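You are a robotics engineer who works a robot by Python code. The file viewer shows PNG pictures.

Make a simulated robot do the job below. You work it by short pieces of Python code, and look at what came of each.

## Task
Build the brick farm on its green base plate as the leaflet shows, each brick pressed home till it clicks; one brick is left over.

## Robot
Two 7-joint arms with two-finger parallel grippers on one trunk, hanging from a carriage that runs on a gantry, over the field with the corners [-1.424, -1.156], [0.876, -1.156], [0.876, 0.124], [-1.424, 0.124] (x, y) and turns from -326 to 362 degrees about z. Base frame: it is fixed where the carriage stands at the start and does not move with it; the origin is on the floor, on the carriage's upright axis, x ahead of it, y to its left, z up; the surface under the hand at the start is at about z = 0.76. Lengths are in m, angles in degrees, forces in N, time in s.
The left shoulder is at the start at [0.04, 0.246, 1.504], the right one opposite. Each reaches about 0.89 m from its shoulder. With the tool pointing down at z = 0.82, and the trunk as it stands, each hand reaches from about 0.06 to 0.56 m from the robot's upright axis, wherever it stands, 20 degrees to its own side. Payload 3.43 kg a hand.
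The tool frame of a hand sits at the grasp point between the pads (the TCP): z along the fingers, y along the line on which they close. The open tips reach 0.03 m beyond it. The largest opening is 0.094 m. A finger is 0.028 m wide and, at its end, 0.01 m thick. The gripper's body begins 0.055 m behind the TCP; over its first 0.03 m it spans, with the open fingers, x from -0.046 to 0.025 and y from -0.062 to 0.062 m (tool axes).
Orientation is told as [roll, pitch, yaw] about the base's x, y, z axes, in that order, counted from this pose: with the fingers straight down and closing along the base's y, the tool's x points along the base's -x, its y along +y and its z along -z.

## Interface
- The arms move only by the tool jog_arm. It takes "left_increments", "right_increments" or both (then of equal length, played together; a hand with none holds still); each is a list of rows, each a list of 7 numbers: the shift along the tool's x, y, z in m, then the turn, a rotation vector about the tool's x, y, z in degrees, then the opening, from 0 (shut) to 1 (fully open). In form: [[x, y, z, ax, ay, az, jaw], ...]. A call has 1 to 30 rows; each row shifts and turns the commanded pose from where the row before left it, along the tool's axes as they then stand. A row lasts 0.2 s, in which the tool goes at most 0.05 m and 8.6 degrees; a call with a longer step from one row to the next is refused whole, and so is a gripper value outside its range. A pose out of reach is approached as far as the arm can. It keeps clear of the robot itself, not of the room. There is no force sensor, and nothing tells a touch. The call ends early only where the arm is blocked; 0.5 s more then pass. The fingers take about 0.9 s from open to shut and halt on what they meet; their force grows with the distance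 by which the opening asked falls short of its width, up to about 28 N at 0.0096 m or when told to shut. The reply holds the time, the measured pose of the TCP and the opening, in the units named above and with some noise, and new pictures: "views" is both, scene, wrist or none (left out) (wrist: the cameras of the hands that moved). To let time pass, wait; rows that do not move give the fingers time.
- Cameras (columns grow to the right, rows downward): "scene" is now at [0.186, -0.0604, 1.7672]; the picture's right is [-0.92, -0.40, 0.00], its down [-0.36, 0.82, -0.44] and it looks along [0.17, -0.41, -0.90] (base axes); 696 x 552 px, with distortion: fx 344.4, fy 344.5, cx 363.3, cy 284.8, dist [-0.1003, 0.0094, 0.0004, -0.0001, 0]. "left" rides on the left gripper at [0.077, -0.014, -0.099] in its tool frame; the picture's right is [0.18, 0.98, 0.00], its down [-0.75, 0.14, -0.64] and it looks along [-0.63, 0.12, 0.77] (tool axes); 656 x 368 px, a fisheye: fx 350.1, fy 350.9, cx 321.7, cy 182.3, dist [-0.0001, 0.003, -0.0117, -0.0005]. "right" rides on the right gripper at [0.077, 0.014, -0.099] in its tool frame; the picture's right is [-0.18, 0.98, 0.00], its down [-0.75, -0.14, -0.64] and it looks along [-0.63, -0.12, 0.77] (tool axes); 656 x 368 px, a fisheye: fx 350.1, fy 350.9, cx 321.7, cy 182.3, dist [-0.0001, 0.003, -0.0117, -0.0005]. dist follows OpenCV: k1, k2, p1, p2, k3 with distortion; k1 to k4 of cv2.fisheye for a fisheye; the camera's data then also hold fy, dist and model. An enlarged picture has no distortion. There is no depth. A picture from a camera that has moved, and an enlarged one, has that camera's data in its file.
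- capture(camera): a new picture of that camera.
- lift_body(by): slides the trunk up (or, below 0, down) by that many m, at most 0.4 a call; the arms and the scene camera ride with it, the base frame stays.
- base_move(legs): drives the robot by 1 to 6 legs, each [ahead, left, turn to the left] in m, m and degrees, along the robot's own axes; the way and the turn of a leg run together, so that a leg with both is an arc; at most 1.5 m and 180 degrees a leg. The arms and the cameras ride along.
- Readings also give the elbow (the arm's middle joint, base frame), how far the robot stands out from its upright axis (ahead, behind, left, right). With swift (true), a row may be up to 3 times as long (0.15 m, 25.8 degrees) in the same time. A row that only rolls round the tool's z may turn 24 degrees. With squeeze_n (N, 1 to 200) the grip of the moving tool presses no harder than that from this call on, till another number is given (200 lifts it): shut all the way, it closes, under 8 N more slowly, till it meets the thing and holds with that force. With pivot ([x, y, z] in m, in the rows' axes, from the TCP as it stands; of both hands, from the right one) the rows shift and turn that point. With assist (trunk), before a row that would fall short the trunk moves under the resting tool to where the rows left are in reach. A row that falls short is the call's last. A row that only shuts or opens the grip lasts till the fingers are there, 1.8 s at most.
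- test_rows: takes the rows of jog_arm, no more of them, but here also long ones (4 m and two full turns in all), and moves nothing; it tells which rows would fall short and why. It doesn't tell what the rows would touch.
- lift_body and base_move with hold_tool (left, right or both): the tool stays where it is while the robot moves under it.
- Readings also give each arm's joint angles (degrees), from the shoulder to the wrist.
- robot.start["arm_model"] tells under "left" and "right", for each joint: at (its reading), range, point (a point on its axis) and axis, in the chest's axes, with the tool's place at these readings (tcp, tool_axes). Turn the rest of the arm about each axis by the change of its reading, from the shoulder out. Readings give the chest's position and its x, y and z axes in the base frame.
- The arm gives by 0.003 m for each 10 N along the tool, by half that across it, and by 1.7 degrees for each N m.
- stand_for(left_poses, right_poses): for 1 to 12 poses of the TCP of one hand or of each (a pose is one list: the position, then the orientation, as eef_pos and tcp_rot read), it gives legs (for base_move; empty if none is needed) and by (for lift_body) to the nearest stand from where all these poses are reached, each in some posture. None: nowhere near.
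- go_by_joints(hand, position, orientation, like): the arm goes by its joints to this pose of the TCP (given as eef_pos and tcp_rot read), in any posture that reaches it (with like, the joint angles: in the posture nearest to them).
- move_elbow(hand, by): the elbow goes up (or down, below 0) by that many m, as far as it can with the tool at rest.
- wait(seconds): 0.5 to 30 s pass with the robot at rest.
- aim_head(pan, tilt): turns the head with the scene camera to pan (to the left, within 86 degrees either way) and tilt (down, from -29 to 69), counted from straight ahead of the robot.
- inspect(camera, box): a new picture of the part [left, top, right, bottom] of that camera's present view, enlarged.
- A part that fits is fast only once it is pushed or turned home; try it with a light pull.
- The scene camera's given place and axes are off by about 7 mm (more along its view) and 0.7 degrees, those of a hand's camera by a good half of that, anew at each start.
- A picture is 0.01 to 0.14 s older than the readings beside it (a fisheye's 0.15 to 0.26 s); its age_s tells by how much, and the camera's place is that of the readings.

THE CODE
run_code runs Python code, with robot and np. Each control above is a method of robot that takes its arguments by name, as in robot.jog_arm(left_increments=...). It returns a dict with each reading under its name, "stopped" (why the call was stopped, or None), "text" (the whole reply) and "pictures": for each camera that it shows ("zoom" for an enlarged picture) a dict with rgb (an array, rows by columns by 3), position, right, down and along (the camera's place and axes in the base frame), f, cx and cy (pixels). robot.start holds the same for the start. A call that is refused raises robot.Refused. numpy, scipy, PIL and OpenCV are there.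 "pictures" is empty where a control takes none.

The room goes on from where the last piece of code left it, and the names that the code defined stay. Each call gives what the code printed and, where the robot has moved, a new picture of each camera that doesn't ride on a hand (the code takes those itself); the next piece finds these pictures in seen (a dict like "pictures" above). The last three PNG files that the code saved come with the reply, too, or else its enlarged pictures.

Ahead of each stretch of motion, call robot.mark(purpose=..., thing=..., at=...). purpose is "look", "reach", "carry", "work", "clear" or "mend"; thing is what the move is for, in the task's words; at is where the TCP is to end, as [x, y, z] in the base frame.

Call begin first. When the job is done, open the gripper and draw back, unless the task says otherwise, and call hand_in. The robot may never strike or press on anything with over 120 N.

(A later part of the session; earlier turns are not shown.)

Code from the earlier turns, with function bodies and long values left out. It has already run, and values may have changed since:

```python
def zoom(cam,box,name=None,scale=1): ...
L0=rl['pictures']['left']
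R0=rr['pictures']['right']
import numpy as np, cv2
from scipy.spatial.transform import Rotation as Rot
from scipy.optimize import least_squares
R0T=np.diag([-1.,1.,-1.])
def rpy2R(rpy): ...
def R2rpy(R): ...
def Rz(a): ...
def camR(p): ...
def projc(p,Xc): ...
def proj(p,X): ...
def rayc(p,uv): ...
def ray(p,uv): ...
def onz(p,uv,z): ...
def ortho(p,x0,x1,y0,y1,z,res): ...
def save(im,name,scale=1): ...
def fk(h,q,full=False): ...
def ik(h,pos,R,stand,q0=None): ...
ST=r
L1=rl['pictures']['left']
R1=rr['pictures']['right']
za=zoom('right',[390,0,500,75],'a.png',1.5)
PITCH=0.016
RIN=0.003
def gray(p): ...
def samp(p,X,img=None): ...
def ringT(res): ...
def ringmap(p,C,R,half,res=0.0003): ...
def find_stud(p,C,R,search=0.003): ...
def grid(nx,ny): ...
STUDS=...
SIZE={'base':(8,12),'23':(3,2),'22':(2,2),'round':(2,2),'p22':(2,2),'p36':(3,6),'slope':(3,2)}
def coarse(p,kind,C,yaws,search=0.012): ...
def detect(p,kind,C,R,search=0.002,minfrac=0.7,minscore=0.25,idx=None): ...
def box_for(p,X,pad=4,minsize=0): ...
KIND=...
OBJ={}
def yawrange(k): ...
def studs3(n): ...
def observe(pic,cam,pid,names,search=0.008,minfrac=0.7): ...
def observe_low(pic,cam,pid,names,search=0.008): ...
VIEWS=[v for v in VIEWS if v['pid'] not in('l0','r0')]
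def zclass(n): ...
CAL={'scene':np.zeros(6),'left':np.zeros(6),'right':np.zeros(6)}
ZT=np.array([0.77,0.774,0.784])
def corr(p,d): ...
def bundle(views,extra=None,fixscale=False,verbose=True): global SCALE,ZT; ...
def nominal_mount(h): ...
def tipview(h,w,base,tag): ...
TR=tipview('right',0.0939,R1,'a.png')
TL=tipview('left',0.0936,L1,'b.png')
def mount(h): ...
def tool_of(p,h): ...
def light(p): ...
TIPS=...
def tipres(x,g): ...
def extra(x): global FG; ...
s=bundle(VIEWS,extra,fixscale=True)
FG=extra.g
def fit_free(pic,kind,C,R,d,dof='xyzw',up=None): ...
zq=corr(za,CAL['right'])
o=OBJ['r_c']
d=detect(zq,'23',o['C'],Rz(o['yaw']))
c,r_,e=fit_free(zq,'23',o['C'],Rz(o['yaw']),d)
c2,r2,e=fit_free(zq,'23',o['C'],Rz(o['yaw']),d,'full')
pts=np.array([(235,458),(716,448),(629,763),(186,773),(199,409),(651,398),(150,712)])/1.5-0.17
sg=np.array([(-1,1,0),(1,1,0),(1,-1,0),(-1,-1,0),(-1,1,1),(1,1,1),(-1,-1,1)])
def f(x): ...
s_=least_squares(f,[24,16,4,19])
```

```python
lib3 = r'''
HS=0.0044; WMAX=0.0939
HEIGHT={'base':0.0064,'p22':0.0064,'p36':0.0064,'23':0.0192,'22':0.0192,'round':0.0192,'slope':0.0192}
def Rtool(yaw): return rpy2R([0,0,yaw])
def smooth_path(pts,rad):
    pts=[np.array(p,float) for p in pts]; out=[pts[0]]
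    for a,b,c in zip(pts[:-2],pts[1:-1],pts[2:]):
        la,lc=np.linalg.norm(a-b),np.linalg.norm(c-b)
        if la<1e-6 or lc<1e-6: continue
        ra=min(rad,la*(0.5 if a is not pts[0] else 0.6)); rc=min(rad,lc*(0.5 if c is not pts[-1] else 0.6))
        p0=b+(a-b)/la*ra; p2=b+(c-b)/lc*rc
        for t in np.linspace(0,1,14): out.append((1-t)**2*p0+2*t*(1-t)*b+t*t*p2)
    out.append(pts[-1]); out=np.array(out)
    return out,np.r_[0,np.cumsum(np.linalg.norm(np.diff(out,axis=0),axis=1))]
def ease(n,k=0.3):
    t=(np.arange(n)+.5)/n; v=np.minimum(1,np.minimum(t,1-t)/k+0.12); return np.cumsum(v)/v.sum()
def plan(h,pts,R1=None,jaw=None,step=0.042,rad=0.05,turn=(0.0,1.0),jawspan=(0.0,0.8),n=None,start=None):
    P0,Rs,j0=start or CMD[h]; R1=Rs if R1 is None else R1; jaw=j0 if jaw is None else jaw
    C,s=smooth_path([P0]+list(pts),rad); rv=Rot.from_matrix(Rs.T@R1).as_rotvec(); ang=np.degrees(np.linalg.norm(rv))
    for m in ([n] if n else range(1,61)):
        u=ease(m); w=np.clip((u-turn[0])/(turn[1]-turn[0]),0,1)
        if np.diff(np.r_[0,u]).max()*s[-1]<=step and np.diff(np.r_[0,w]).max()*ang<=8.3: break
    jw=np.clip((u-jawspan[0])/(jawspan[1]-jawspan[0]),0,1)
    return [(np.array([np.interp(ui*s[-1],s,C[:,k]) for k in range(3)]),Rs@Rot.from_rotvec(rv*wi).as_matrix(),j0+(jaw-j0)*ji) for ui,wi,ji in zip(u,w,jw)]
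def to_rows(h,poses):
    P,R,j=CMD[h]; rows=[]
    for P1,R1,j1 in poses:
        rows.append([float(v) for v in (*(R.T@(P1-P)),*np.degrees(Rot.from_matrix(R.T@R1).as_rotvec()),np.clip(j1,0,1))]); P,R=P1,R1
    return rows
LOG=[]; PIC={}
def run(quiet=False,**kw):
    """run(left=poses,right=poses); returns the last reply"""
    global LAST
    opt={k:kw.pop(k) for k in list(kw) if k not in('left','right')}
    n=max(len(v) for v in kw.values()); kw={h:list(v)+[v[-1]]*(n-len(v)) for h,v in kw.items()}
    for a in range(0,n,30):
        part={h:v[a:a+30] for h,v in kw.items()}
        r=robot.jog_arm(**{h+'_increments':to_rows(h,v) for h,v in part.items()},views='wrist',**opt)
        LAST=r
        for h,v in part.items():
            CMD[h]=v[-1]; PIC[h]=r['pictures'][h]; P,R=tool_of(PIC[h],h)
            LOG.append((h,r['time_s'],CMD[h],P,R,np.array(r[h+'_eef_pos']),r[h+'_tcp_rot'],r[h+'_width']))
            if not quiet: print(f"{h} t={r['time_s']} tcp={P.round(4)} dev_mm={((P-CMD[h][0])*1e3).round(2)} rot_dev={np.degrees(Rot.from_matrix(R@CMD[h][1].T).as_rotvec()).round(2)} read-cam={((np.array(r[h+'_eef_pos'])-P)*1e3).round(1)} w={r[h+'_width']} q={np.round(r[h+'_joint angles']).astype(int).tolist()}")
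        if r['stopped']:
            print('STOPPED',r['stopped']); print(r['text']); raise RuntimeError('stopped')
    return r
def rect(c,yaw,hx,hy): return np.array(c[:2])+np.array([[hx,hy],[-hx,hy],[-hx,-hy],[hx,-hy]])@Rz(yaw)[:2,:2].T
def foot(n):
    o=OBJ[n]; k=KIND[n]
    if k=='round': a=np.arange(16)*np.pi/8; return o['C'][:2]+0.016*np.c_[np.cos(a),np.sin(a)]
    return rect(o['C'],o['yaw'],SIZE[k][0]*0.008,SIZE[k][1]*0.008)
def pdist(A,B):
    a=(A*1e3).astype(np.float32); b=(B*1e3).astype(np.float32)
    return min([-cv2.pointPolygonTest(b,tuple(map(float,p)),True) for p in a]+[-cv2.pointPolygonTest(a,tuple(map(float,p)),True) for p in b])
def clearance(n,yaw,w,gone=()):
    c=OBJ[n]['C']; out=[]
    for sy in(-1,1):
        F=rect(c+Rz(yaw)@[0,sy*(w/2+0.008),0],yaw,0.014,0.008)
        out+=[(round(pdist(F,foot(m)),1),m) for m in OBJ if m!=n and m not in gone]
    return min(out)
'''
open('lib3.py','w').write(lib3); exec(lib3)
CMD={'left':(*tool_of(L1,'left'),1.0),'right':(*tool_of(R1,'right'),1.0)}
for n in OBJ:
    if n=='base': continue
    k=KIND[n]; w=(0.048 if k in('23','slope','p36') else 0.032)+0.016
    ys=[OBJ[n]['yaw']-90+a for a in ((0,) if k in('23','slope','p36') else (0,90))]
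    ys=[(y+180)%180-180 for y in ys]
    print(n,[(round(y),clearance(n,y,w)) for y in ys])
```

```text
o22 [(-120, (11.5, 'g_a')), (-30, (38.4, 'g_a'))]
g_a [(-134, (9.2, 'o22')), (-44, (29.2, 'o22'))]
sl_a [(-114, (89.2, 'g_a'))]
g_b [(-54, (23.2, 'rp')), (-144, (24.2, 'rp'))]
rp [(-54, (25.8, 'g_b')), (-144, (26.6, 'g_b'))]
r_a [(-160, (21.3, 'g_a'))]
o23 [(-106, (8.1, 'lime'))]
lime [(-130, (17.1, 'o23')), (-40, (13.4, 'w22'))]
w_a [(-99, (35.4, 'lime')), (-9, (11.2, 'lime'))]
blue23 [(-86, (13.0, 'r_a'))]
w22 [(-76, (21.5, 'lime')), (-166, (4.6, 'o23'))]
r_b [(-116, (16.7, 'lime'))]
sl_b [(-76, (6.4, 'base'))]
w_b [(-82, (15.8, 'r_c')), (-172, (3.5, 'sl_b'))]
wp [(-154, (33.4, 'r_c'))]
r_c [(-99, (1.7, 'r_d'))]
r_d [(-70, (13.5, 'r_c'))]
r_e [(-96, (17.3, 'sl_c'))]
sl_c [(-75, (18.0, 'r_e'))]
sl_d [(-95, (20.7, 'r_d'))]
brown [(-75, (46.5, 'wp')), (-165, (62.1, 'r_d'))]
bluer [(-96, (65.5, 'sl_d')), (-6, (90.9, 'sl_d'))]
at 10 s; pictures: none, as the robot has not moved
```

```python
def ztable(): return ZT[2]-HS-0.0192
def pre_pose(n,yaw,up=0.04,tip=0.007):
    o=OBJ[n]; return np.array([*o['C'][:2],ztable()+tip+0.03+up]),Rtool(yaw)
Pr,Rr=pre_pose('r_d',OBJ['r_d']['yaw']-90); Pl,Rl=pre_pose('r_b',OBJ['r_b']['yaw']-90)
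pl=plan('left',[Pl+[-0.02,-0.008,0.07],Pl],Rl,0.064/WMAX)
pr=plan('right',[Pr+[0,0,0.03],Pr],Rr,0.064/WMAX,n=len(pl))
print(len(pl))
print(robot.test_rows(left_increments=to_rows('left',pl),right_increments=to_rows('right',pr))['text'])
robot.mark(purpose='reach',thing='the two red bricks of step 2',at=Pr.tolist())
r=run(left=pl,right=pr); print(r['text'])
def zoom_on(h,X,pad=6,minsize=0):
    z=zoom(h,box_for(corr(PIC[h],CAL[h]),X,pad,minsize)); return z
def body_pts(kind,C,R):
    hx,hy=np.array(SIZE[kind])*0.008
    return np.array([C+R@[sx*hx,sy*hy,z] for sx in(-1,1) for sy in(-1,1) for z in(0,-HS-HEIGHT[kind])])
zr=zoom_on('right',body_pts('23',OBJ['r_d']['C'],Rz(OBJ['r_d']['yaw'])),20)
zl=zoom_on('left',body_pts('23',OBJ['r_b']['C'],Rz(OBJ['r_b']['yaw'])),20)
save(np.vstack([PIC['right']['rgb'],PIC['left']['rgb']]),'a.png'); save(np.hstack([zr['rgb'],zl['rgb']]),'b.png')
```

```text
9
every row is in reach
left t=12.6 tcp=[ 0.709  -0.2109  0.8335] dev_mm=[-1.09  0.68 -1.67] rot_dev=[-0.11  0.06  0.13] read-cam=[ 1.  -1.1 -1.1] w=0.0643 q=[-15, 6, -25, 101, 17, -84, -17]
right t=12.6 tcp=[ 0.2382 -0.2409  0.8366] dev_mm=[-0.23 -0.05  1.44] rot_dev=[ 0.02 -0.06  0.04] read-cam=[-0.8 -0.7 -2. ] w=0.0648 q=[-13, -4, 20, 98, -11, -85, -28]
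time_s: 12.6
left_eef_pos: [0.71, -0.212, 0.8324]
left_tcp_rot: [0.0, -0.2, -115.6]
left_width: 0.0643
left_joint angles: [-15.4, 5.5, -25.4, 100.6, 17.0, -83.9, -17.0]
left_elbow: [0.8466, 0.1149, 1.0884]
right_eef_pos: [0.2374, -0.2416, 0.8346]
right_tcp_rot: [0.1, 0.0, -70.3]
right_width: 0.0648
right_joint angles: [-13.2, -3.7, 19.6, 98.5, -11.2, -84.8, -28.1]
right_elbow: [0.3463, 0.0995, 1.0866]
left joints allow a turn about the tool's z of: [320.0, -120.0]
right joints allow a turn about the tool's z of: [170.0, -250.0]
trunk travel left (down, up): [-0.658, 0.123]
robot x, y, heading: [0.5797, 0.0941, -89.7]
stands out: [0.379, 0.094, 0.33, 0.396]
chest position: [0.5793, 0.0911, 1.4244]
chest axes: [[0.0071, -1.0, 0.0001], [1.0, 0.0071, 0.0], [0.0, 0.0001, 1.0]]
head pan, tilt: [-0.1, 68.8]
at 13 s; pictures: scene, a.png, b.png
```

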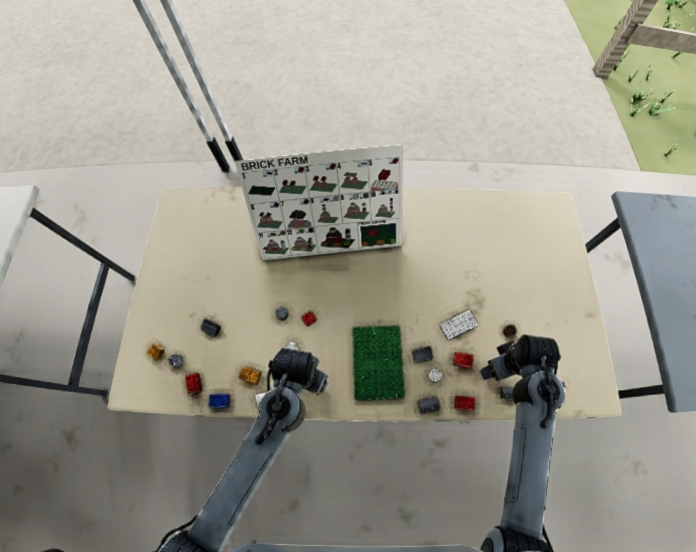

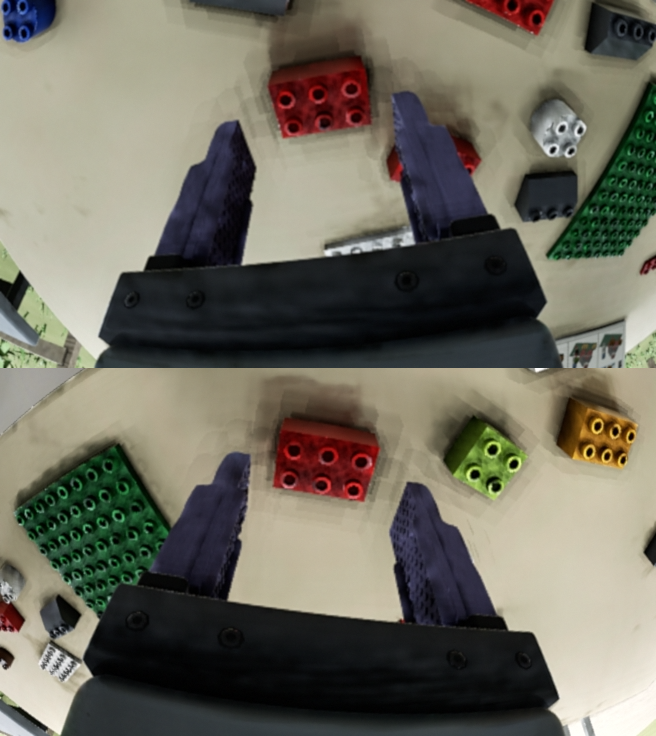

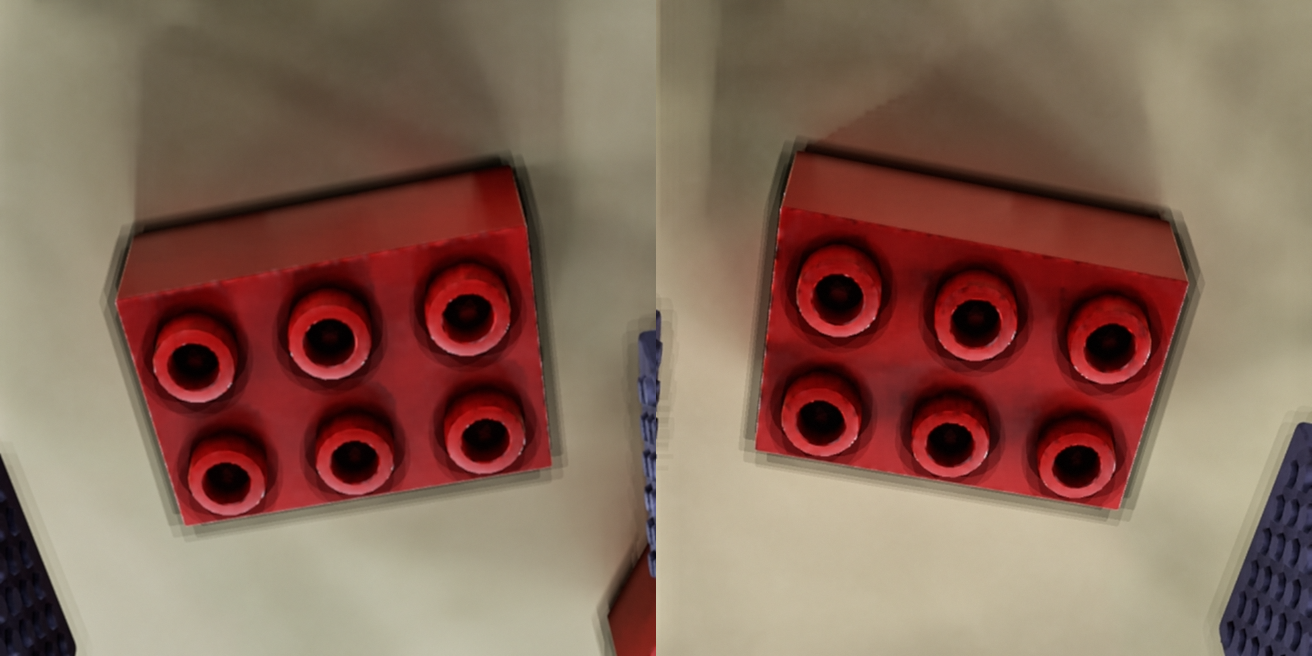

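```python
for h,z in(('right',zr),('left',zl)):
    print(h,'pic',PIC[h]['position'],'zoom',z['position'],'cap',robot.capture(camera=h)['pictures'][h]['position'],z['age_s'])
for h,z,n in(('right',zr,'r_d'),('left',zl,'r_b')):
    q=corr(z,CAL[h]); o=OBJ[n]; d=detect(q,'23',o['C'],Rz(o['yaw']),0.004)
    c,r_,e=fit_free(q,'23',o['C'],Rz(o['yaw']),d); print(h,len(d),((c-o['C'])*1e3).round(2),R2rpy(r_@R0T)[2]-o['yaw'],e)
observe(zr,'right','r2',['r_d']); observe(zl,'left','l2',['r_b'])
observe(zoom('right',[505,80,656,265]),'right','r2',['base','w_b','sl_b'])
observe(zoom('right',[440,0,656,70]),'right','r2',['r_e','sl_c'])
observe(zoom('right',[0,0,70,55]),'right','r2',['bluer'])
observe(zoom('left',[10,70,180,240]),'left','l2',['base'])
observe(zoom('left',[435,20,645,140]),'left','l2',['lime','o23'])
def tipview2(h,w,tag):
    P,Rt=tool_of(PIC[h],h); ims=[]; zs=[]
    for sy in(-1,1):
        X=P+np.array([[FG[0],sy*(w/2+FG[1]),FG[2]],[-FG[0],sy*(w/2+FG[1]),FG[2]]])@Rt.T
        z=zoom(h,box_for(PIC[h],X,8,80)); P2,R2=tool_of(z,h); X=P2+(X-P)@Rt@R2.T
        uv=proj(corr(z,CAL[h]),X); im=(255*(z['rgb']/255.)**0.6).astype(np.uint8)
        for u in uv: cv2.drawMarker(im,(int(round(u[0])),int(round(u[1]))),(255,255,0),cv2.MARKER_CROSS,12,1)
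        print(h,sy,uv.round(1)); ims.append(im); zs.append(z)
    save(np.hstack(ims),tag); return zs
TR2=tipview2('right',0.0645,'a.png'); TL2=tipview2('left',0.0643,'b.png')
```

```text
right pic [ 0.2258 -0.1633  0.9359] zoom [ 0.2258 -0.1633  0.9359] cap [ 0.2258 -0.1633  0.9359] 0.171
left pic [ 0.7294 -0.1347  0.9326] zoom [ 0.7294 -0.1347  0.9326] cap [ 0.7294 -0.1347  0.9326] 0.18
right 6 [ 0.76 -0.66  2.37] -0.027410614791701704 0.12772941936495688
left 6 [-1.43  0.21 -0.95] 0.01201325594682956 0.15446617409179775
right r2 {'r_d': 6}
left l2 {'r_b': 6}
right r2 {'base': 67, 'w_b': 4, 'sl_b': 3}
right r2 {'r_e': 6, 'sl_c': 3}
right r2 {'bluer': 4}
left l2 {'base': 46}
left l2 {'lime': 4, 'o23': 6}
right -1 [[258.7 188.1]
 [397.4 537. ]]
right 1 [[283.8 174.1]
 [307.  561.9]]
left -1 [[365.1 120.6]
 [343.2 526.8]]
left 1 [[425.6 138.8]
 [283.5 505.2]]
at 13 s; pictures: a.png, b.png
```

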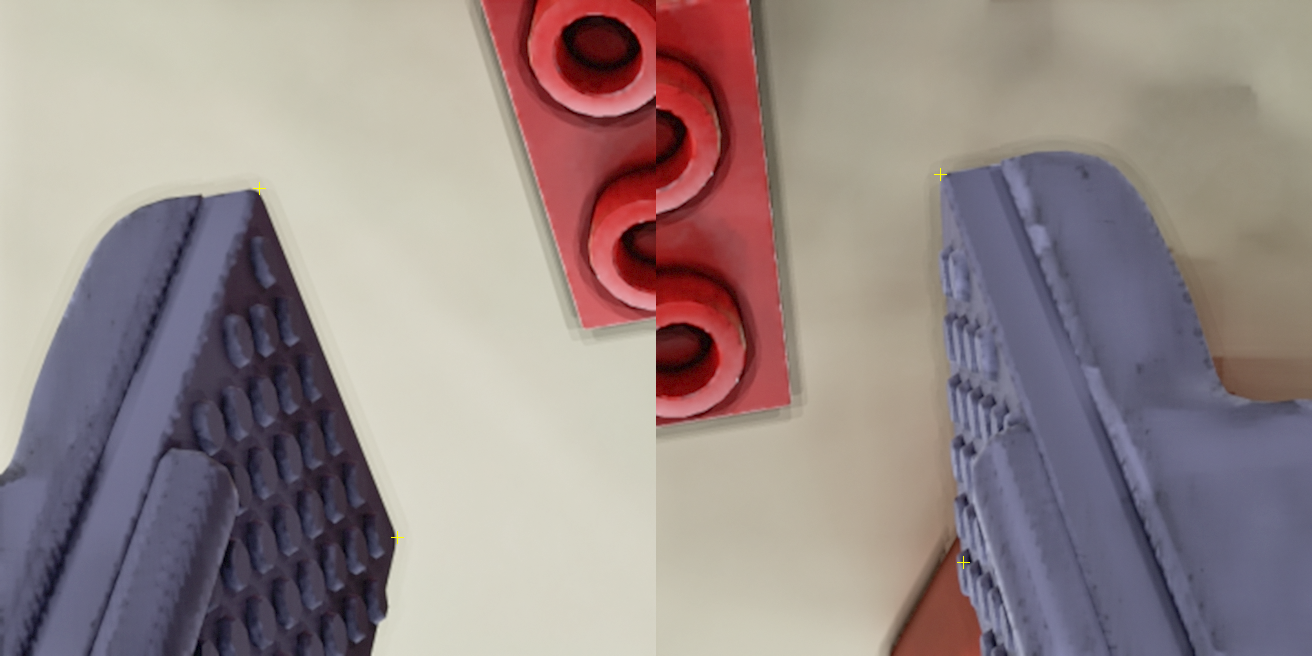

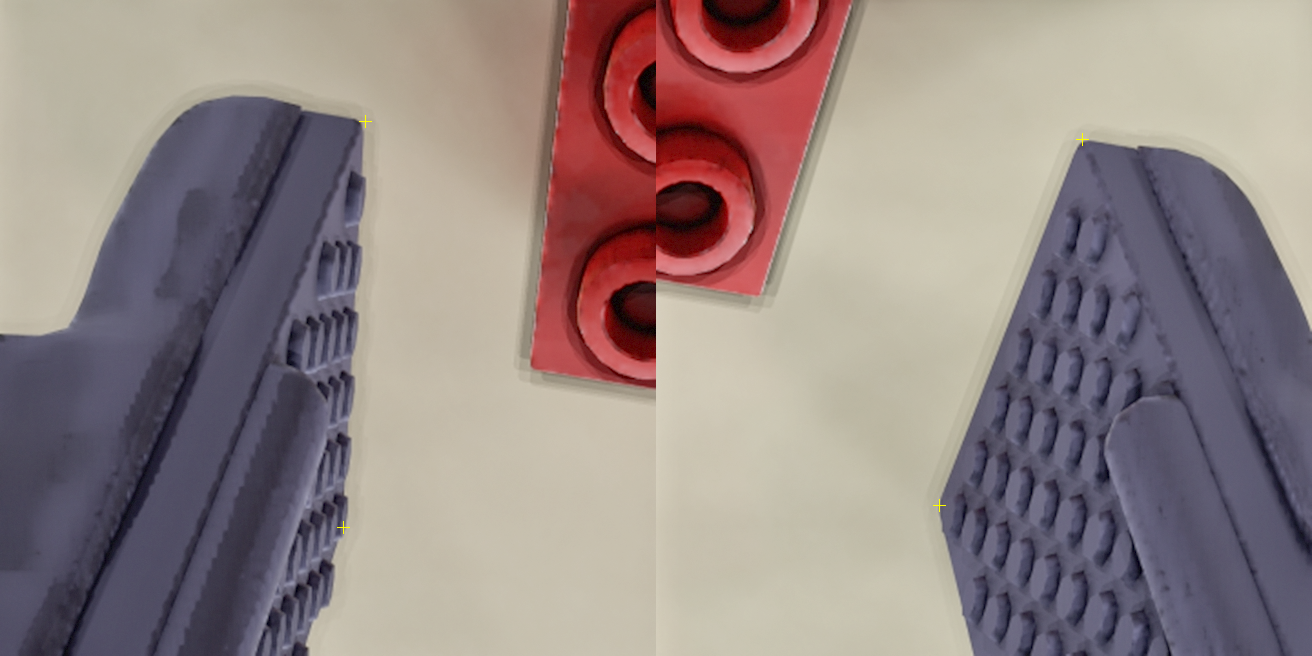

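```python
TIPS+=[('right',light(TR2[0]),0.0643,-1,1,(255,188),3),('right',light(TR2[0]),0.0643,-1,-1,(397,538),4),('right',light(TR2[1]),0.0643,1,1,(287,173),3),
('left',light(TL2[0]),0.0643,-1,1,(362,120),3),('left',light(TL2[1]),0.0643,1,1,(427,138),3),('left',light(TL2[1]),0.0643,1,-1,(283,507),4)]
import inspect as _insp
POSE_SIG=(0.0008,0.07)
def bundle(views,extra=None,verbose=True,fixscale=True):
    global ZT
    names=sorted({o[0] for v in views for o in v['obs']}); pids=sorted({v['pid'] for v in views}); cams=['scene','left','right']
    ni={n:i for i,n in enumerate(names)}
    x0=np.r_[np.concatenate([CAL[c] for c in cams]),ZT,1.0,np.zeros(6*len(pids)),np.concatenate([[*OBJ[n]['C'][:2],np.radians(OBJ[n]['yaw'])] for n in names])]
    pre=[]
    for v in views:
        if not v['obs']: continue
        I=np.array([ni[o[0]] for o in v['obs']]); S=np.array([STUDS[KIND[o[0]]][o[1]] for o in v['obs']]); Z=np.array([zclass(o[0]) for o in v['obs']])
        pre.append((v,I,S,Z,np.array([o[2] for o in v['obs']]),camR(v['pic'])))
    o0=22+6*len(pids)
    def f(x,split=False):
        res=[]; O=x[o0:].reshape(-1,3)
        for v,I,S,Z,uv,R in pre:
            d=x[6*cams.index(v['cam']):][:6]; e=x[22+6*pids.index(v['pid']):][:6]
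            c,s_=np.cos(O[I,2]),np.sin(O[I,2]); Sx=S*x[21]
            X=np.c_[O[I,0]+c*Sx[:,0]-s_*Sx[:,1],O[I,1]+s_*Sx[:,0]+c*Sx[:,1],x[18:21][Z]]
            Xc=(X-v['pic']['position']-R@(d[:3]+e[:3]))@(R@Rot.from_rotvec(d[3:]+e[3:]).as_matrix())
            res.append(((projc(v['pic'],Xc)-uv)/v.get('sig',0.3)).ravel())
        if split: return res
        for i,c in enumerate(cams):
            sg=[.005,.005,.008]+[np.radians(.5)]*3 if c=='scene' else [.003,.003,.004]+[np.radians(.3)]*3
            res.append(x[6*i:6*i+6]/sg)
        for i,p_ in enumerate(pids):
            sg=[.001]*3+[np.radians(.12)]*3 if p_[0]=='s' else [POSE_SIG[0]]*3+[np.radians(POSE_SIG[1])]*3
            res.append(x[22+6*i:28+6*i]/sg)
        res.append([(x[21]-1)/(1e-5 if fixscale else 0.02)])
        if extra: res.append(extra(x))
        return np.concatenate(res)
    s=least_squares(f,x0,loss='soft_l1',f_scale=2.0,x_scale='jac'); x=s.x
    sd=np.sqrt(np.diag(np.linalg.pinv(s.jac.T@s.jac,rcond=1e-16)))
    for i,c in enumerate(cams):
        CAL[c]=x[6*i:6*i+6]
        if verbose: print(c,(x[6*i:6*i+3]*1e3).round(2),np.degrees(x[6*i+3:6*i+6]).round(3),'+-',(sd[6*i:6*i+3]*1e3).round(2),np.degrees(sd[6*i+3:6*i+6]).round(3))
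    ZT=x[18:21]
    if verbose:
        print('z',ZT.round(5),sd[18:21].round(5),'scale',x[21],sd[21])
        for i,p_ in enumerate(pids):
            R=[camR(v['pic']) for v in views if v['pid']==p_][0]
            print(p_,(R@x[22+6*i:25+6*i]*1e3).round(2),np.degrees(R@x[25+6*i:28+6*i]).round(3))
        print([ (v[0]['pid'],round(float(np.sqrt((r_**2).mean())*v[0].get('sig',.3)),2)) for v,r_ in zip(pre,f(x,True))])
    for n in names:
        o=x[o0+3*ni[n]:][:3]; OBJ[n]=dict(C=np.array([o[0],o[1],ZT[zclass(n)]]),yaw=float(np.degrees(o[2])))
    return s
s=bundle(VIEWS,extra); print(extra(s.x).round(1),extra.g); FG=extra.g
def intool(z,h):
    """the picture with its camera given in the hand's own frame"""
    t,M=mount(h); q=dict(z); q['position']=t; q['right'],q['down'],q['along']=M.T; return corr(q,CAL[h])
def incmd(z,h):
    """the picture with its camera where the commanded hand pose puts it"""
    t,M=mount(h); P,R,_=CMD[h]; q=dict(z); q['position']=P+R@t; q['right'],q['down'],q['along']=(R@M).T; return corr(q,CAL[h])
for h,z,n in(('right',zr,'r_d'),('left',zl,'r_b')):
    q=incmd(z,h); o=OBJ[n]; d=detect(q,'23',o['C'],Rz(o['yaw']),0.004)
    c,r_,e=fit_free(q,'23',o['C'],Rz(o['yaw']),d); print(h,len(d),c,((c-o['C'])*1e3).round(2),R2rpy(r_@R0T)[2]-o['yaw'],e, 'in tool',(CMD[h][1].T@(c-CMD[h][0])*1e3).round(2))
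```

```text
scene [ 5.26  0.3  -4.18] [ 0.096 -0.173 -0.283] +- [0.91 0.93 1.11] [0.089 0.089 0.1  ]
left [-0.72  1.06  2.23] [ 0.207 -0.282 -0.111] +- [0.16 0.31 0.76] [0.051 0.057 0.051]
right [ 0.77 -2.91 -1.83] [-0.549  0.01   0.2  ] +- [0.17 0.31 0.78] [0.049 0.058 0.053]
z [0.77007 0.77013 0.78287] [0.00082 0.00083 0.00082] scale 0.9999999124365522 9.999982046878696e-06
l0 [0.53 0.35 0.57] [-0.005 -0.051  0.025]
l1 [-0.34  0.32 -0.1 ] [ 0.006 -0.013 -0.006]
l2 [ 0.88 -0.34  0.99] [ 0.035 -0.017 -0.022]
r0 [ 0.61 -0.09 -0.06] [-0.013 -0.036 -0.029]
r1 [-0.66 -0.43  0.15] [ 0.007 -0.03  -0.005]
r2 [-0.92  0.47 -1.94] [-0.004  0.04   0.028]
s0 [-0.26 -0.23  0.22] [0.02  0.005 0.012]
s1 [ 0.14  0.16 -0.15] [-0.026  0.001  0.007]
[('s0', 0.09), ('s0', 0.12), ('s1', 0.1), ('s1', 0.1), ('s1', 0.1), ('s1', 0.1), ('r1', 0.1), ('r1', 0.11), ('r1', 0.14), ('r1', 0.11), ('r1', 0.07), ('r1', 0.05), ('l1', 0.13), ('l1', 0.09), ('l1', 0.13), ('l1', 0.08), ('l1', 0.1), ('l0', 0.19), ('r0', 0.32), ('r2', 0.21), ('l2', 0.17), ('r2', 0.14), ('r2', 0.14), ('r2', 0.22), ('l2', 0.1), ('l2', 0.1)]
[-0.4 -0.4 -0.4  0.7  0.9 -0.2 -0.   0.1  0.1 -0.3 -0.7 -0.3  0.2  0.1
  0.9 -0.1 -0.1 -0.1 -0.6  0.4  0.2 -0.1  0.1  0.3  0.4 -0.3 -0.2 -0.4
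 -0. ] [0.01356877 0.00073948 0.02999035]
right 6 [ 0.2392505  -0.24090506  0.78360814] [ 1.15 -0.33  0.73] -0.043490612674048634 0.13346301629583085 in tool [-0.29  0.8  51.54]
left 6 [ 0.7100005  -0.21129214  0.78350941] [ 0.23 -0.39  0.63] -0.10335605768739597 0.15196304714455933 in tool [ 0.2  -0.19 51.63]
at 13 s; pictures: none, as the robot has not moved
```

```python
def measure_loose(h,n,z=None,search=0.004):
    o=OBJ[n]; k=KIND[n]
    if z is None: z=zoom_on(h,body_pts(k,o['C'],Rz(o['yaw'])),14)
    q=incmd(z,h); sc,C,yw=coarse(q,k,o['C'],o['yaw']+np.arange(-4,4.1,1),0.006)
    d=detect(q,k,C,Rz(yw),0.0025)
    c,r_,e=fit_free(q,k,C,Rz(yw),d); yaw=R2rpy(r_@R0T)[2]; dy=(yaw-o['yaw']+180)%360-180
    print(f"{n}: {len(d)} studs, off {((c-o['C'])*1e3).round(2)} dyaw {dy:.2f} rms {e:.2f}")
    return c,o['yaw']+dy,z,d
c,yaw,_,d=measure_loose('right','r_d',zr)
G=np.array([c[0],c[1],c[2]-HS-0.0192+0.007+0.03]); RG=Rtool(yaw-90)
p=plan('right',[G],RG,step=0.018); p.append((G,RG,0.0)); print(len(p))
robot.mark(purpose='reach',thing='red brick (step 2)',at=G.tolist())
r=run(right=p)
def held(h,kind,C0,R0,dof='xyzw',search=0.004,z=None,minsize=0):
    """pose of the held piece in the tool frame (C0,R0: guess in the tool frame)"""
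    if z is None: z=zoom(h,box_for(intool(PIC[h],h),body_pts(kind,C0,R0),10,minsize))
    q=intool(z,h); d=detect(q,kind,C0,R0,search)
    c,r_,e=fit_free(q,kind,C0,R0,d,dof)
    d=detect(q,kind,c,r_,0.001); c,r_,e=fit_free(q,kind,c,r_,d,dof)
    print(f"held[{dof}]: {len(d)} studs, at {(c*1e3).round(2)} rot {np.degrees(Rot.from_matrix(r_@R0.T).as_rotvec()).round(2)} rms {e:.2f}")
    return c,r_,z,d
C0=RG.T@(c-G); Rh0=RG.T@Rz(yaw); print(C0,Rh0.round(2))
hc,hr,zh,d=held('right','23',C0,Rh0); _=held('right','23',C0,Rh0,'full',z=zh)
save(PIC['right']['rgb'],'a.png',1.5); save(zh['rgb'],'b.png',1.4)
```

```text
r_d: 6 studs, off [ 1.15 -0.35  0.7 ] dyaw -0.05 rms 0.12
4
right t=14.7 tcp=[ 0.2395 -0.2409  0.797 ] dev_mm=[ 0.25  0.02 -0.02] rot_dev=[ 0.04 -0.06  0.14] read-cam=[-0.4 -0.5 -1.8] w=0.0464 q=[-12, -2, 18, 91, -10, -79, -27]
[0.     0.     0.0134] [[ 0.  1.  0.]
 [ 1. -0.  0.]
 [ 0.  0. -1.]]
held[xyzw]: 6 studs, at [ 1.07 -0.25 14.33] rot [ 0.    0.   -0.08] rms 0.64
held[full]: 6 studs, at [ 1.05 -0.28 14.42] rot [-0.68 -0.68 -0.33] rms 0.27
at 15 s; pictures: scene, a.png, b.png
```

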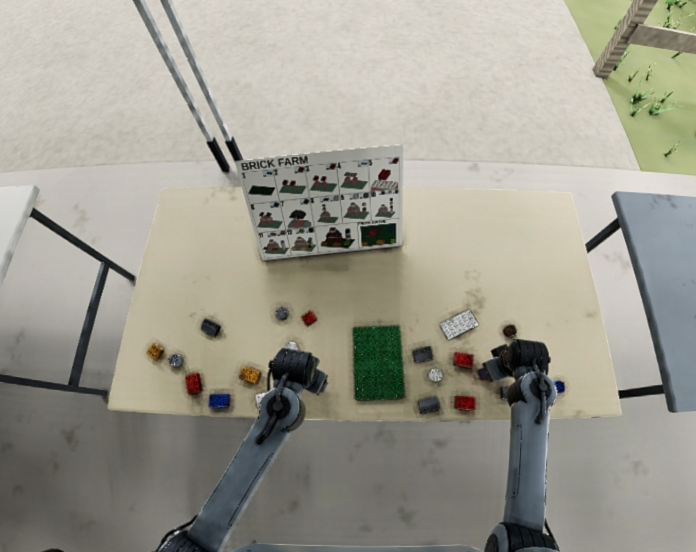

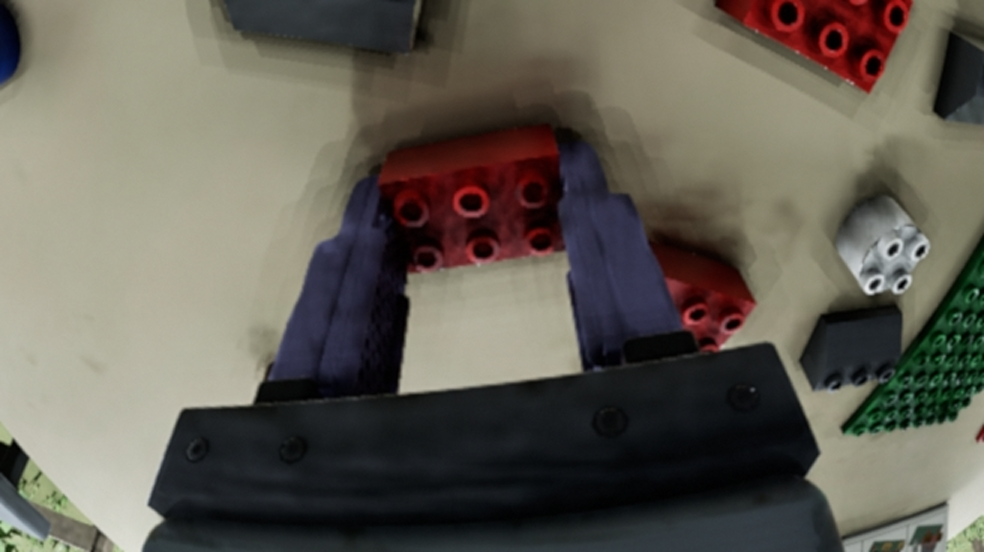

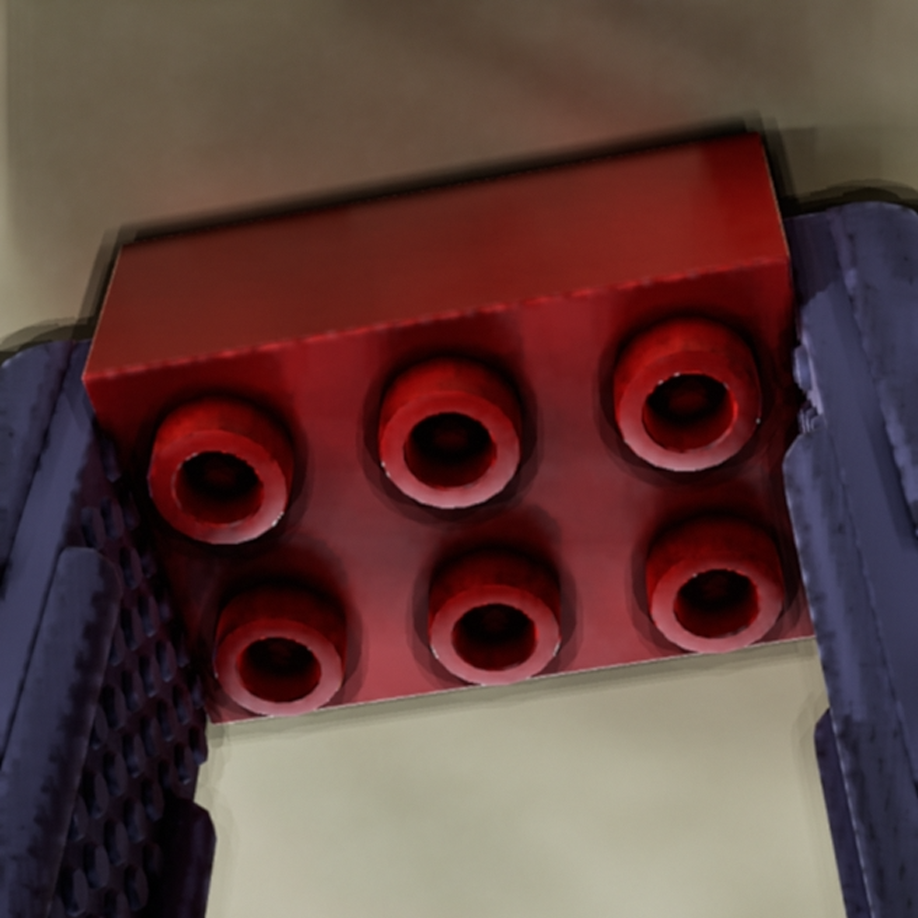

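```python
def fit_cam(pics_obs,verbose=True):
    """pics_obs: [(pic, X (n,3), uv (n,2))] of one camera pose; returns the camera correction (6)"""
    def f(x):
        d=np.r_[x[:3]*1e-3,np.radians(x[3:])]
        return np.concatenate([(proj(corr(p,d),X)-uv).ravel() for p,X,uv in pics_obs])
    s=least_squares(f,np.zeros(6),loss='soft_l1',f_scale=0.4); R=camR(pics_obs[0][0])
    if verbose: print('cam shift',(R@s.x[:3]).round(2),'rot',(R@s.x[3:]).round(2),'rms',np.sqrt((s.fun**2).mean()).round(2),len(s.fun)//2)
    return np.r_[s.x[:3]*1e-3,np.radians(s.x[3:])]
po=[]
for b,ns in(([545,120,656,295],['w_b','sl_b','base']),([470,0,656,75],['r_e','sl_c']),([430,160,510,240],['r_c'])):
    z=zoom('right',b); observe(z,'right','r3',ns); v=VIEWS[-1]
    if v['obs']: po.append((incmd(z,'right'),np.array([studs3(n)[k] for n,k,_ in v['obs']]),np.array([u for _,_,u in v['obs']])))
fit_cam(po)
q=intool(zh,'right')
for o in d: print(o['k'],round(o['rad']*1e3,3),round(o['rms']*1e3,3),o['frac'])
```

```text
right r3 {'w_b': 4, 'sl_b': 3, 'base': 47}
right r3 {'r_e': 6}
right r3 {}
cam shift [-0.9  -0.41 -0.23] rot [-0.11  0.02  0.01] rms 0.2 60
0 3.052 0.068 0.9791666666666666
1 3.062 0.045 1.0
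2 3.051 0.073 1.0
3 2.916 0.096 1.0
4 3.033 0.07 1.0
5 2.981 0.079 1.0
at 15 s; pictures: 058_zoom.png, 059_zoom.png, 060_zoom.png
```

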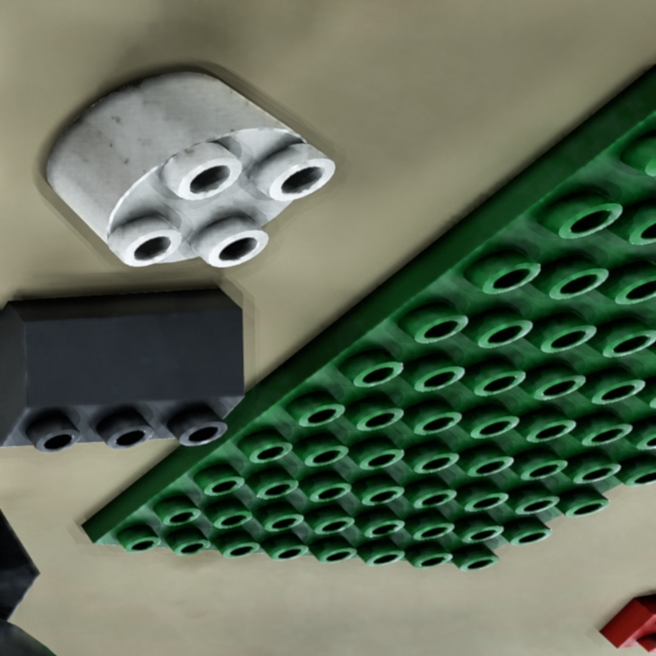

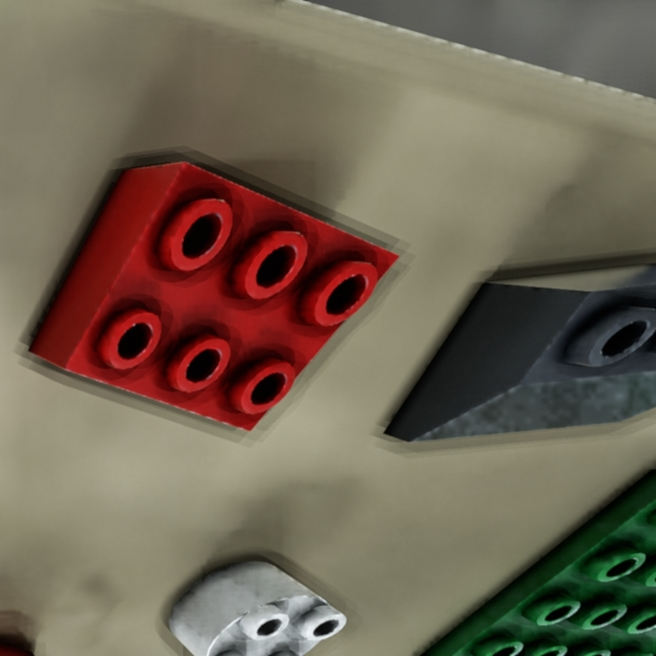

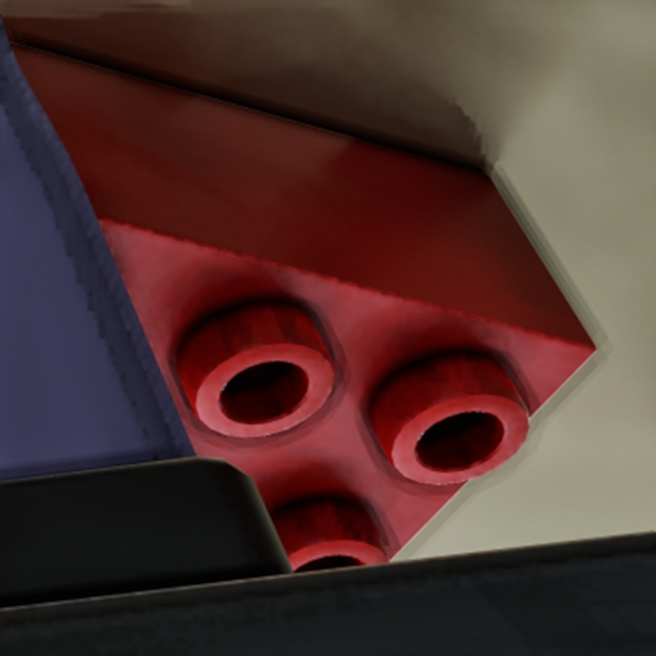

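```python
lib4 = r'''
BUILT=[]   # dict(name,kind,c (stud top centre in the plate frame),yaw)
def slot(name,i0,j0,ni,nj,z,yaw=0): return dict(name=name,kind=KIND[name],c=np.array([(j0+nj/2-4)*PITCH,(i0+ni/2-6)*PITCH,z]),yaw=yaw)
def plate_pose(): return OBJ['base']['C'].copy(),Rz(OBJ['base']['yaw'])
def tool_for(sl,hc,hr,up=0.0,pp=None):
    Cb,Rb=pp or plate_pose(); Ro=Rb@Rz(sl['yaw']); Rt=Ro@hr.T
    return Cb+Rb@(sl['c']+[0,0,up])-Rt@hc,Rt
def parts(): return [dict(name='base',kind='base',c=np.zeros(3),yaw=0)]+BUILT
def ray_box(o,D,c,R,half):
    ol=(o-c)@R; Dl=D@R; Dl=np.where(np.abs(Dl)<1e-12,1e-12,Dl)
    t1=(-half-ol)/Dl; t2=(half-ol)/Dl; tn=np.minimum(t1,t2).max(-1); tf=np.maximum(t1,t2).min(-1)
    return (tn<tf)&(tn<0.985)&(tf>0)
def hand_boxes(h,w):
    P,R,_=CMD[h]; B=[]
    for sy in(-1,1):
        B.append((P+R@[0,sy*(w/2+0.005),0.02],R,np.array([0.0145,0.0065,0.011])))
        B.append((P+R@[0,sy*(w/2+0.0075),-0.025],R,np.array([0.0155,0.011,0.036])))
    B.append((P+R@[-0.01,0,-0.07],R,np.array([0.036,0.066,0.016])))
    return B
def piece_box(kind,C,R):
    H=HEIGHT[kind]; return (C-R@[0,0,(HS+H)/2],R,np.array([SIZE[kind][0]*0.008,SIZE[kind][1]*0.008,(HS+H)/2]))
def visible_studs(cam,pp,boxes):
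    Cb,Rb=pp; out=[]; PS=parts()
    pb=[piece_box(p['kind'],Cb+Rb@p['c'],Rb@Rz(p['yaw'])) for p in PS]
    ring=0.0042*np.c_[np.cos(np.arange(6)*np.pi/3),np.sin(np.arange(6)*np.pi/3),np.zeros(6)]
    for a,p in enumerate(PS):
        S=STUDS[p['kind']]; L=p['c']+np.c_[S,np.zeros(len(S))]@Rz(p['yaw']).T; X=Cb+L@Rb.T
        D=X[:,None]+ring-cam; ok=np.ones(len(S),bool)
        for b_,bx in enumerate(pb):
            if b_!=a and PS[b_]['c'][2]>p['c'][2]+0.001: ok&=~ray_box(cam,D,*bx).any(1)
        for bx in boxes: ok&=~ray_box(cam,D,*bx).any(1)
        out+=[(p['name'],L[k]) for k in np.where(ok)[0]]
    return out
def fit_model(pics,pp,boxes,search=0.004,verbose=True,tiltsig=None):
    """pose of the plate with all that is built, from pictures of one camera pose"""
    Cb,Rb=pp; vis=visible_studs(pics[0]['position'],pp,boxes)
    for it,se in enumerate((search,0.0012)):
        obs=[]
        for ip,q in enumerate(pics):
            for n,L in vis:
                X=Cb+Rb@L; v=q['position']-X
                if v[2]/np.linalg.norm(v)<0.42: continue
                o=find_stud(q,X,Rb,se)
                if o and o['frac']>0.8 and o['score']>0.3 and 0.0025<o['rad']<0.0034: obs.append((ip,n,L,o['uv'],q['f']/np.linalg.norm(v)*1e-3))
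        if len(obs)<4: raise RuntimeError('too few studs: %d'%len(obs))
        I=np.array([o[0] for o in obs]); L=np.array([o[2] for o in obs]); uv=np.array([o[3] for o in obs]); ppm=np.array([o[4] for o in obs])
        sig=np.hypot(0.15,0.02*ppm)
        def pose(x): return Cb+x[:3]*1e-3,Rot.from_rotvec(np.radians(x[3:])).as_matrix()@Rb
        def f(x):
            c,r=pose(x); X=c+L@r.T; e=np.zeros((len(L),2))
            for ip,q in enumerate(pics): e[I==ip]=proj(q,X[I==ip])-uv[I==ip]
            return np.r_[(e/sig[:,None]).ravel(),r[:2,2]/np.radians(tiltsig or 3)]
        s=least_squares(f,np.zeros(6),loss='cauchy',f_scale=2.0); Cb,Rb=pose(s.x)
    e=s.fun[:-2].reshape(-1,2)*sig[:,None]/ppm[:,None]
    if verbose:
        from collections import Counter
        nm=np.array([o[1] for o in obs])
        print('model:',len(obs),'studs, at',Cb.round(4),'rpy',Rot.from_matrix(Rb).as_euler('xyz',degrees=True).round(2),'| mm res',{n:(int((nm==n).sum()),round(float(np.sqrt((e[nm==n]**2).mean())),3)) for n in dict.fromkeys(nm.tolist())})
    return (Cb,Rb),obs
def draw_piece(im,q,kind,C,R,col=(255,255,0)):
    def line(X):
        uv=proj(q,C+np.array(X)@R.T); cv2.polylines(im,[np.round(uv*8).astype(np.int32)],False,col,1,cv2.LINE_AA,3)
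    a=np.linspace(0,2*np.pi,40); hx,hy=np.array(SIZE[kind])*0.008-0.00015; H=HEIGHT[kind]
    for s in STUDS[kind]: line(np.c_[s[0]+RIN*np.cos(a),s[1]+RIN*np.sin(a),0*a])
    for z in(-HS,-HS-H):
        if kind=='round': line(np.c_[hx*np.cos(a),hx*np.sin(a),0*a+z])
        else:
            y0=0 if(kind=='slope' and z==-HS) else -hy
            line([[hx,hy,z],[-hx,hy,z],[-hx,y0,z],[hx,y0,z],[hx,hy,z]])
    return im
def tile_boxes(base,X,maxw=190,pad=8):
    uv=proj(base,X); H,W=base['rgb'].shape[:2]
    uv=uv[(uv[:,0]>0)&(uv[:,0]<W)&(uv[:,1]>-25)&(uv[:,1]<H)]
    lo=np.maximum(uv.min(0)-pad,0); hi=np.minimum(uv.max(0)+pad,[W,H]); n=np.ceil((hi-lo)/maxw).astype(int); out=[]
    for a in range(n[0]):
        for b in range(n[1]):
            l=lo+(hi-lo)*[a/n[0],b/n[1]]; r=lo+(hi-lo)*[(a+1)/n[0],(b+1)/n[1]]
            if ((uv>=l-3)&(uv<=r+3)).all(1).sum()>=2: out.append([int(l[0]),int(l[1]),int(np.ceil(r[0])),int(np.ceil(r[1]))])
    return out
def look_model(h,w,heldp=None,pp=None,search=0.004,**kw):
    pp=pp or plate_pose(); P,R,_=CMD[h]; boxes=hand_boxes(h,w)
    if heldp: boxes.append(piece_box(heldp[0],P+R@heldp[1],R@heldp[2]))
    base=incmd(PIC[h],h); vis=visible_studs(base['position'],pp,boxes); X=pp[0]+np.array([v[1] for v in vis])@pp[1].T
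    v=base['position']-X; X=X[v[:,2]/np.linalg.norm(v,axis=1)>0.45]
    pics=[incmd(zoom(h,b),h) for b in tile_boxes(base,X)]
    pp2,obs=fit_model(pics,pp,boxes,search,**kw)
    return pp2,pics,obs
def offset(h,sl,hc,hr,pp):
    """held piece against its slot: offset of its underside's centre (mm, plate frame) and its rotation (deg)"""
    P,R,_=CMD[h]; Cb,Rb=pp; dz=HS+HEIGHT[sl['kind']]
    bot=P+R@(hc-hr[:,2]*dz); d=Rb.T@(bot-Cb)-(sl['c']-[0,0,dz]); rv=np.degrees(Rot.from_matrix(Rb.T@R@hr@Rz(sl['yaw']).T).as_rotvec())
    print('offset mm',(d*1e3).round(2),'rot',rv.round(2)); return d,rv
'''
open('lib4.py','w').write(lib4); exec(lib4)
B=0.0192; PL=0.0064
sl=slot('r_d',1,1,2,3,B)
hr=Rh0.copy()
T,RT=tool_for(sl,hc,hr,0.0104); print(T,R2rpy(RT))
P=CMD['right'][0]
p=plan('right',[[P[0],P[1],0.865],[T[0],T[1],0.865],T],RT,turn=(0.12,0.8)); print(len(p))
robot.mark(purpose='carry',thing='red brick (step 2)',at=T.tolist())
r=run(right=p)
hc,hr,zh,d=held('right','23',hc,hr); _=held('right','23',hc,hr,'full',z=zh)
pp,pics,obs=look_model('right',0.048,('23',hc,hr))
offset('right',sl,hc,hr,pp)
im=draw_piece(zh['rgb'].copy(),intool(zh,'right'),'23',hc,hr)
save(PIC['right']['rgb'],'a.png',1.5); save(im,'b.png',1.4)
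```

```text
[ 0.51795347 -0.33219844  0.81400734] [  0.           0.         -87.22746452]
12
right t=17.6 tcp=[ 0.5193 -0.331   0.8157] dev_mm=[1.36 1.18 1.72] rot_dev=[-0.07 -0.39 -0.09] read-cam=[ 1.  -1.4 -0.9] w=0.0464 q=[6, -5, -25, 74, 9, -81, 14]
held[xyzw]: 6 studs, at [ 1.   -0.25 14.33] rot [ 0.    0.   -0.03] rms 0.32
held[full]: 6 studs, at [ 0.95 -0.27 14.4 ] rot [-0.29 -0.32 -0.1 ] rms 0.16
model: 24 studs, at [ 0.5379 -0.266   0.7687] rpy [-0.11  0.35  2.9 ] | mm res {'base': (24, 0.046)}
offset mm [ 0.44 -0.09 11.49] rot [ 0.11 -0.35 -0.1 ]
at 18 s; pictures: scene, a.png, b.png
```

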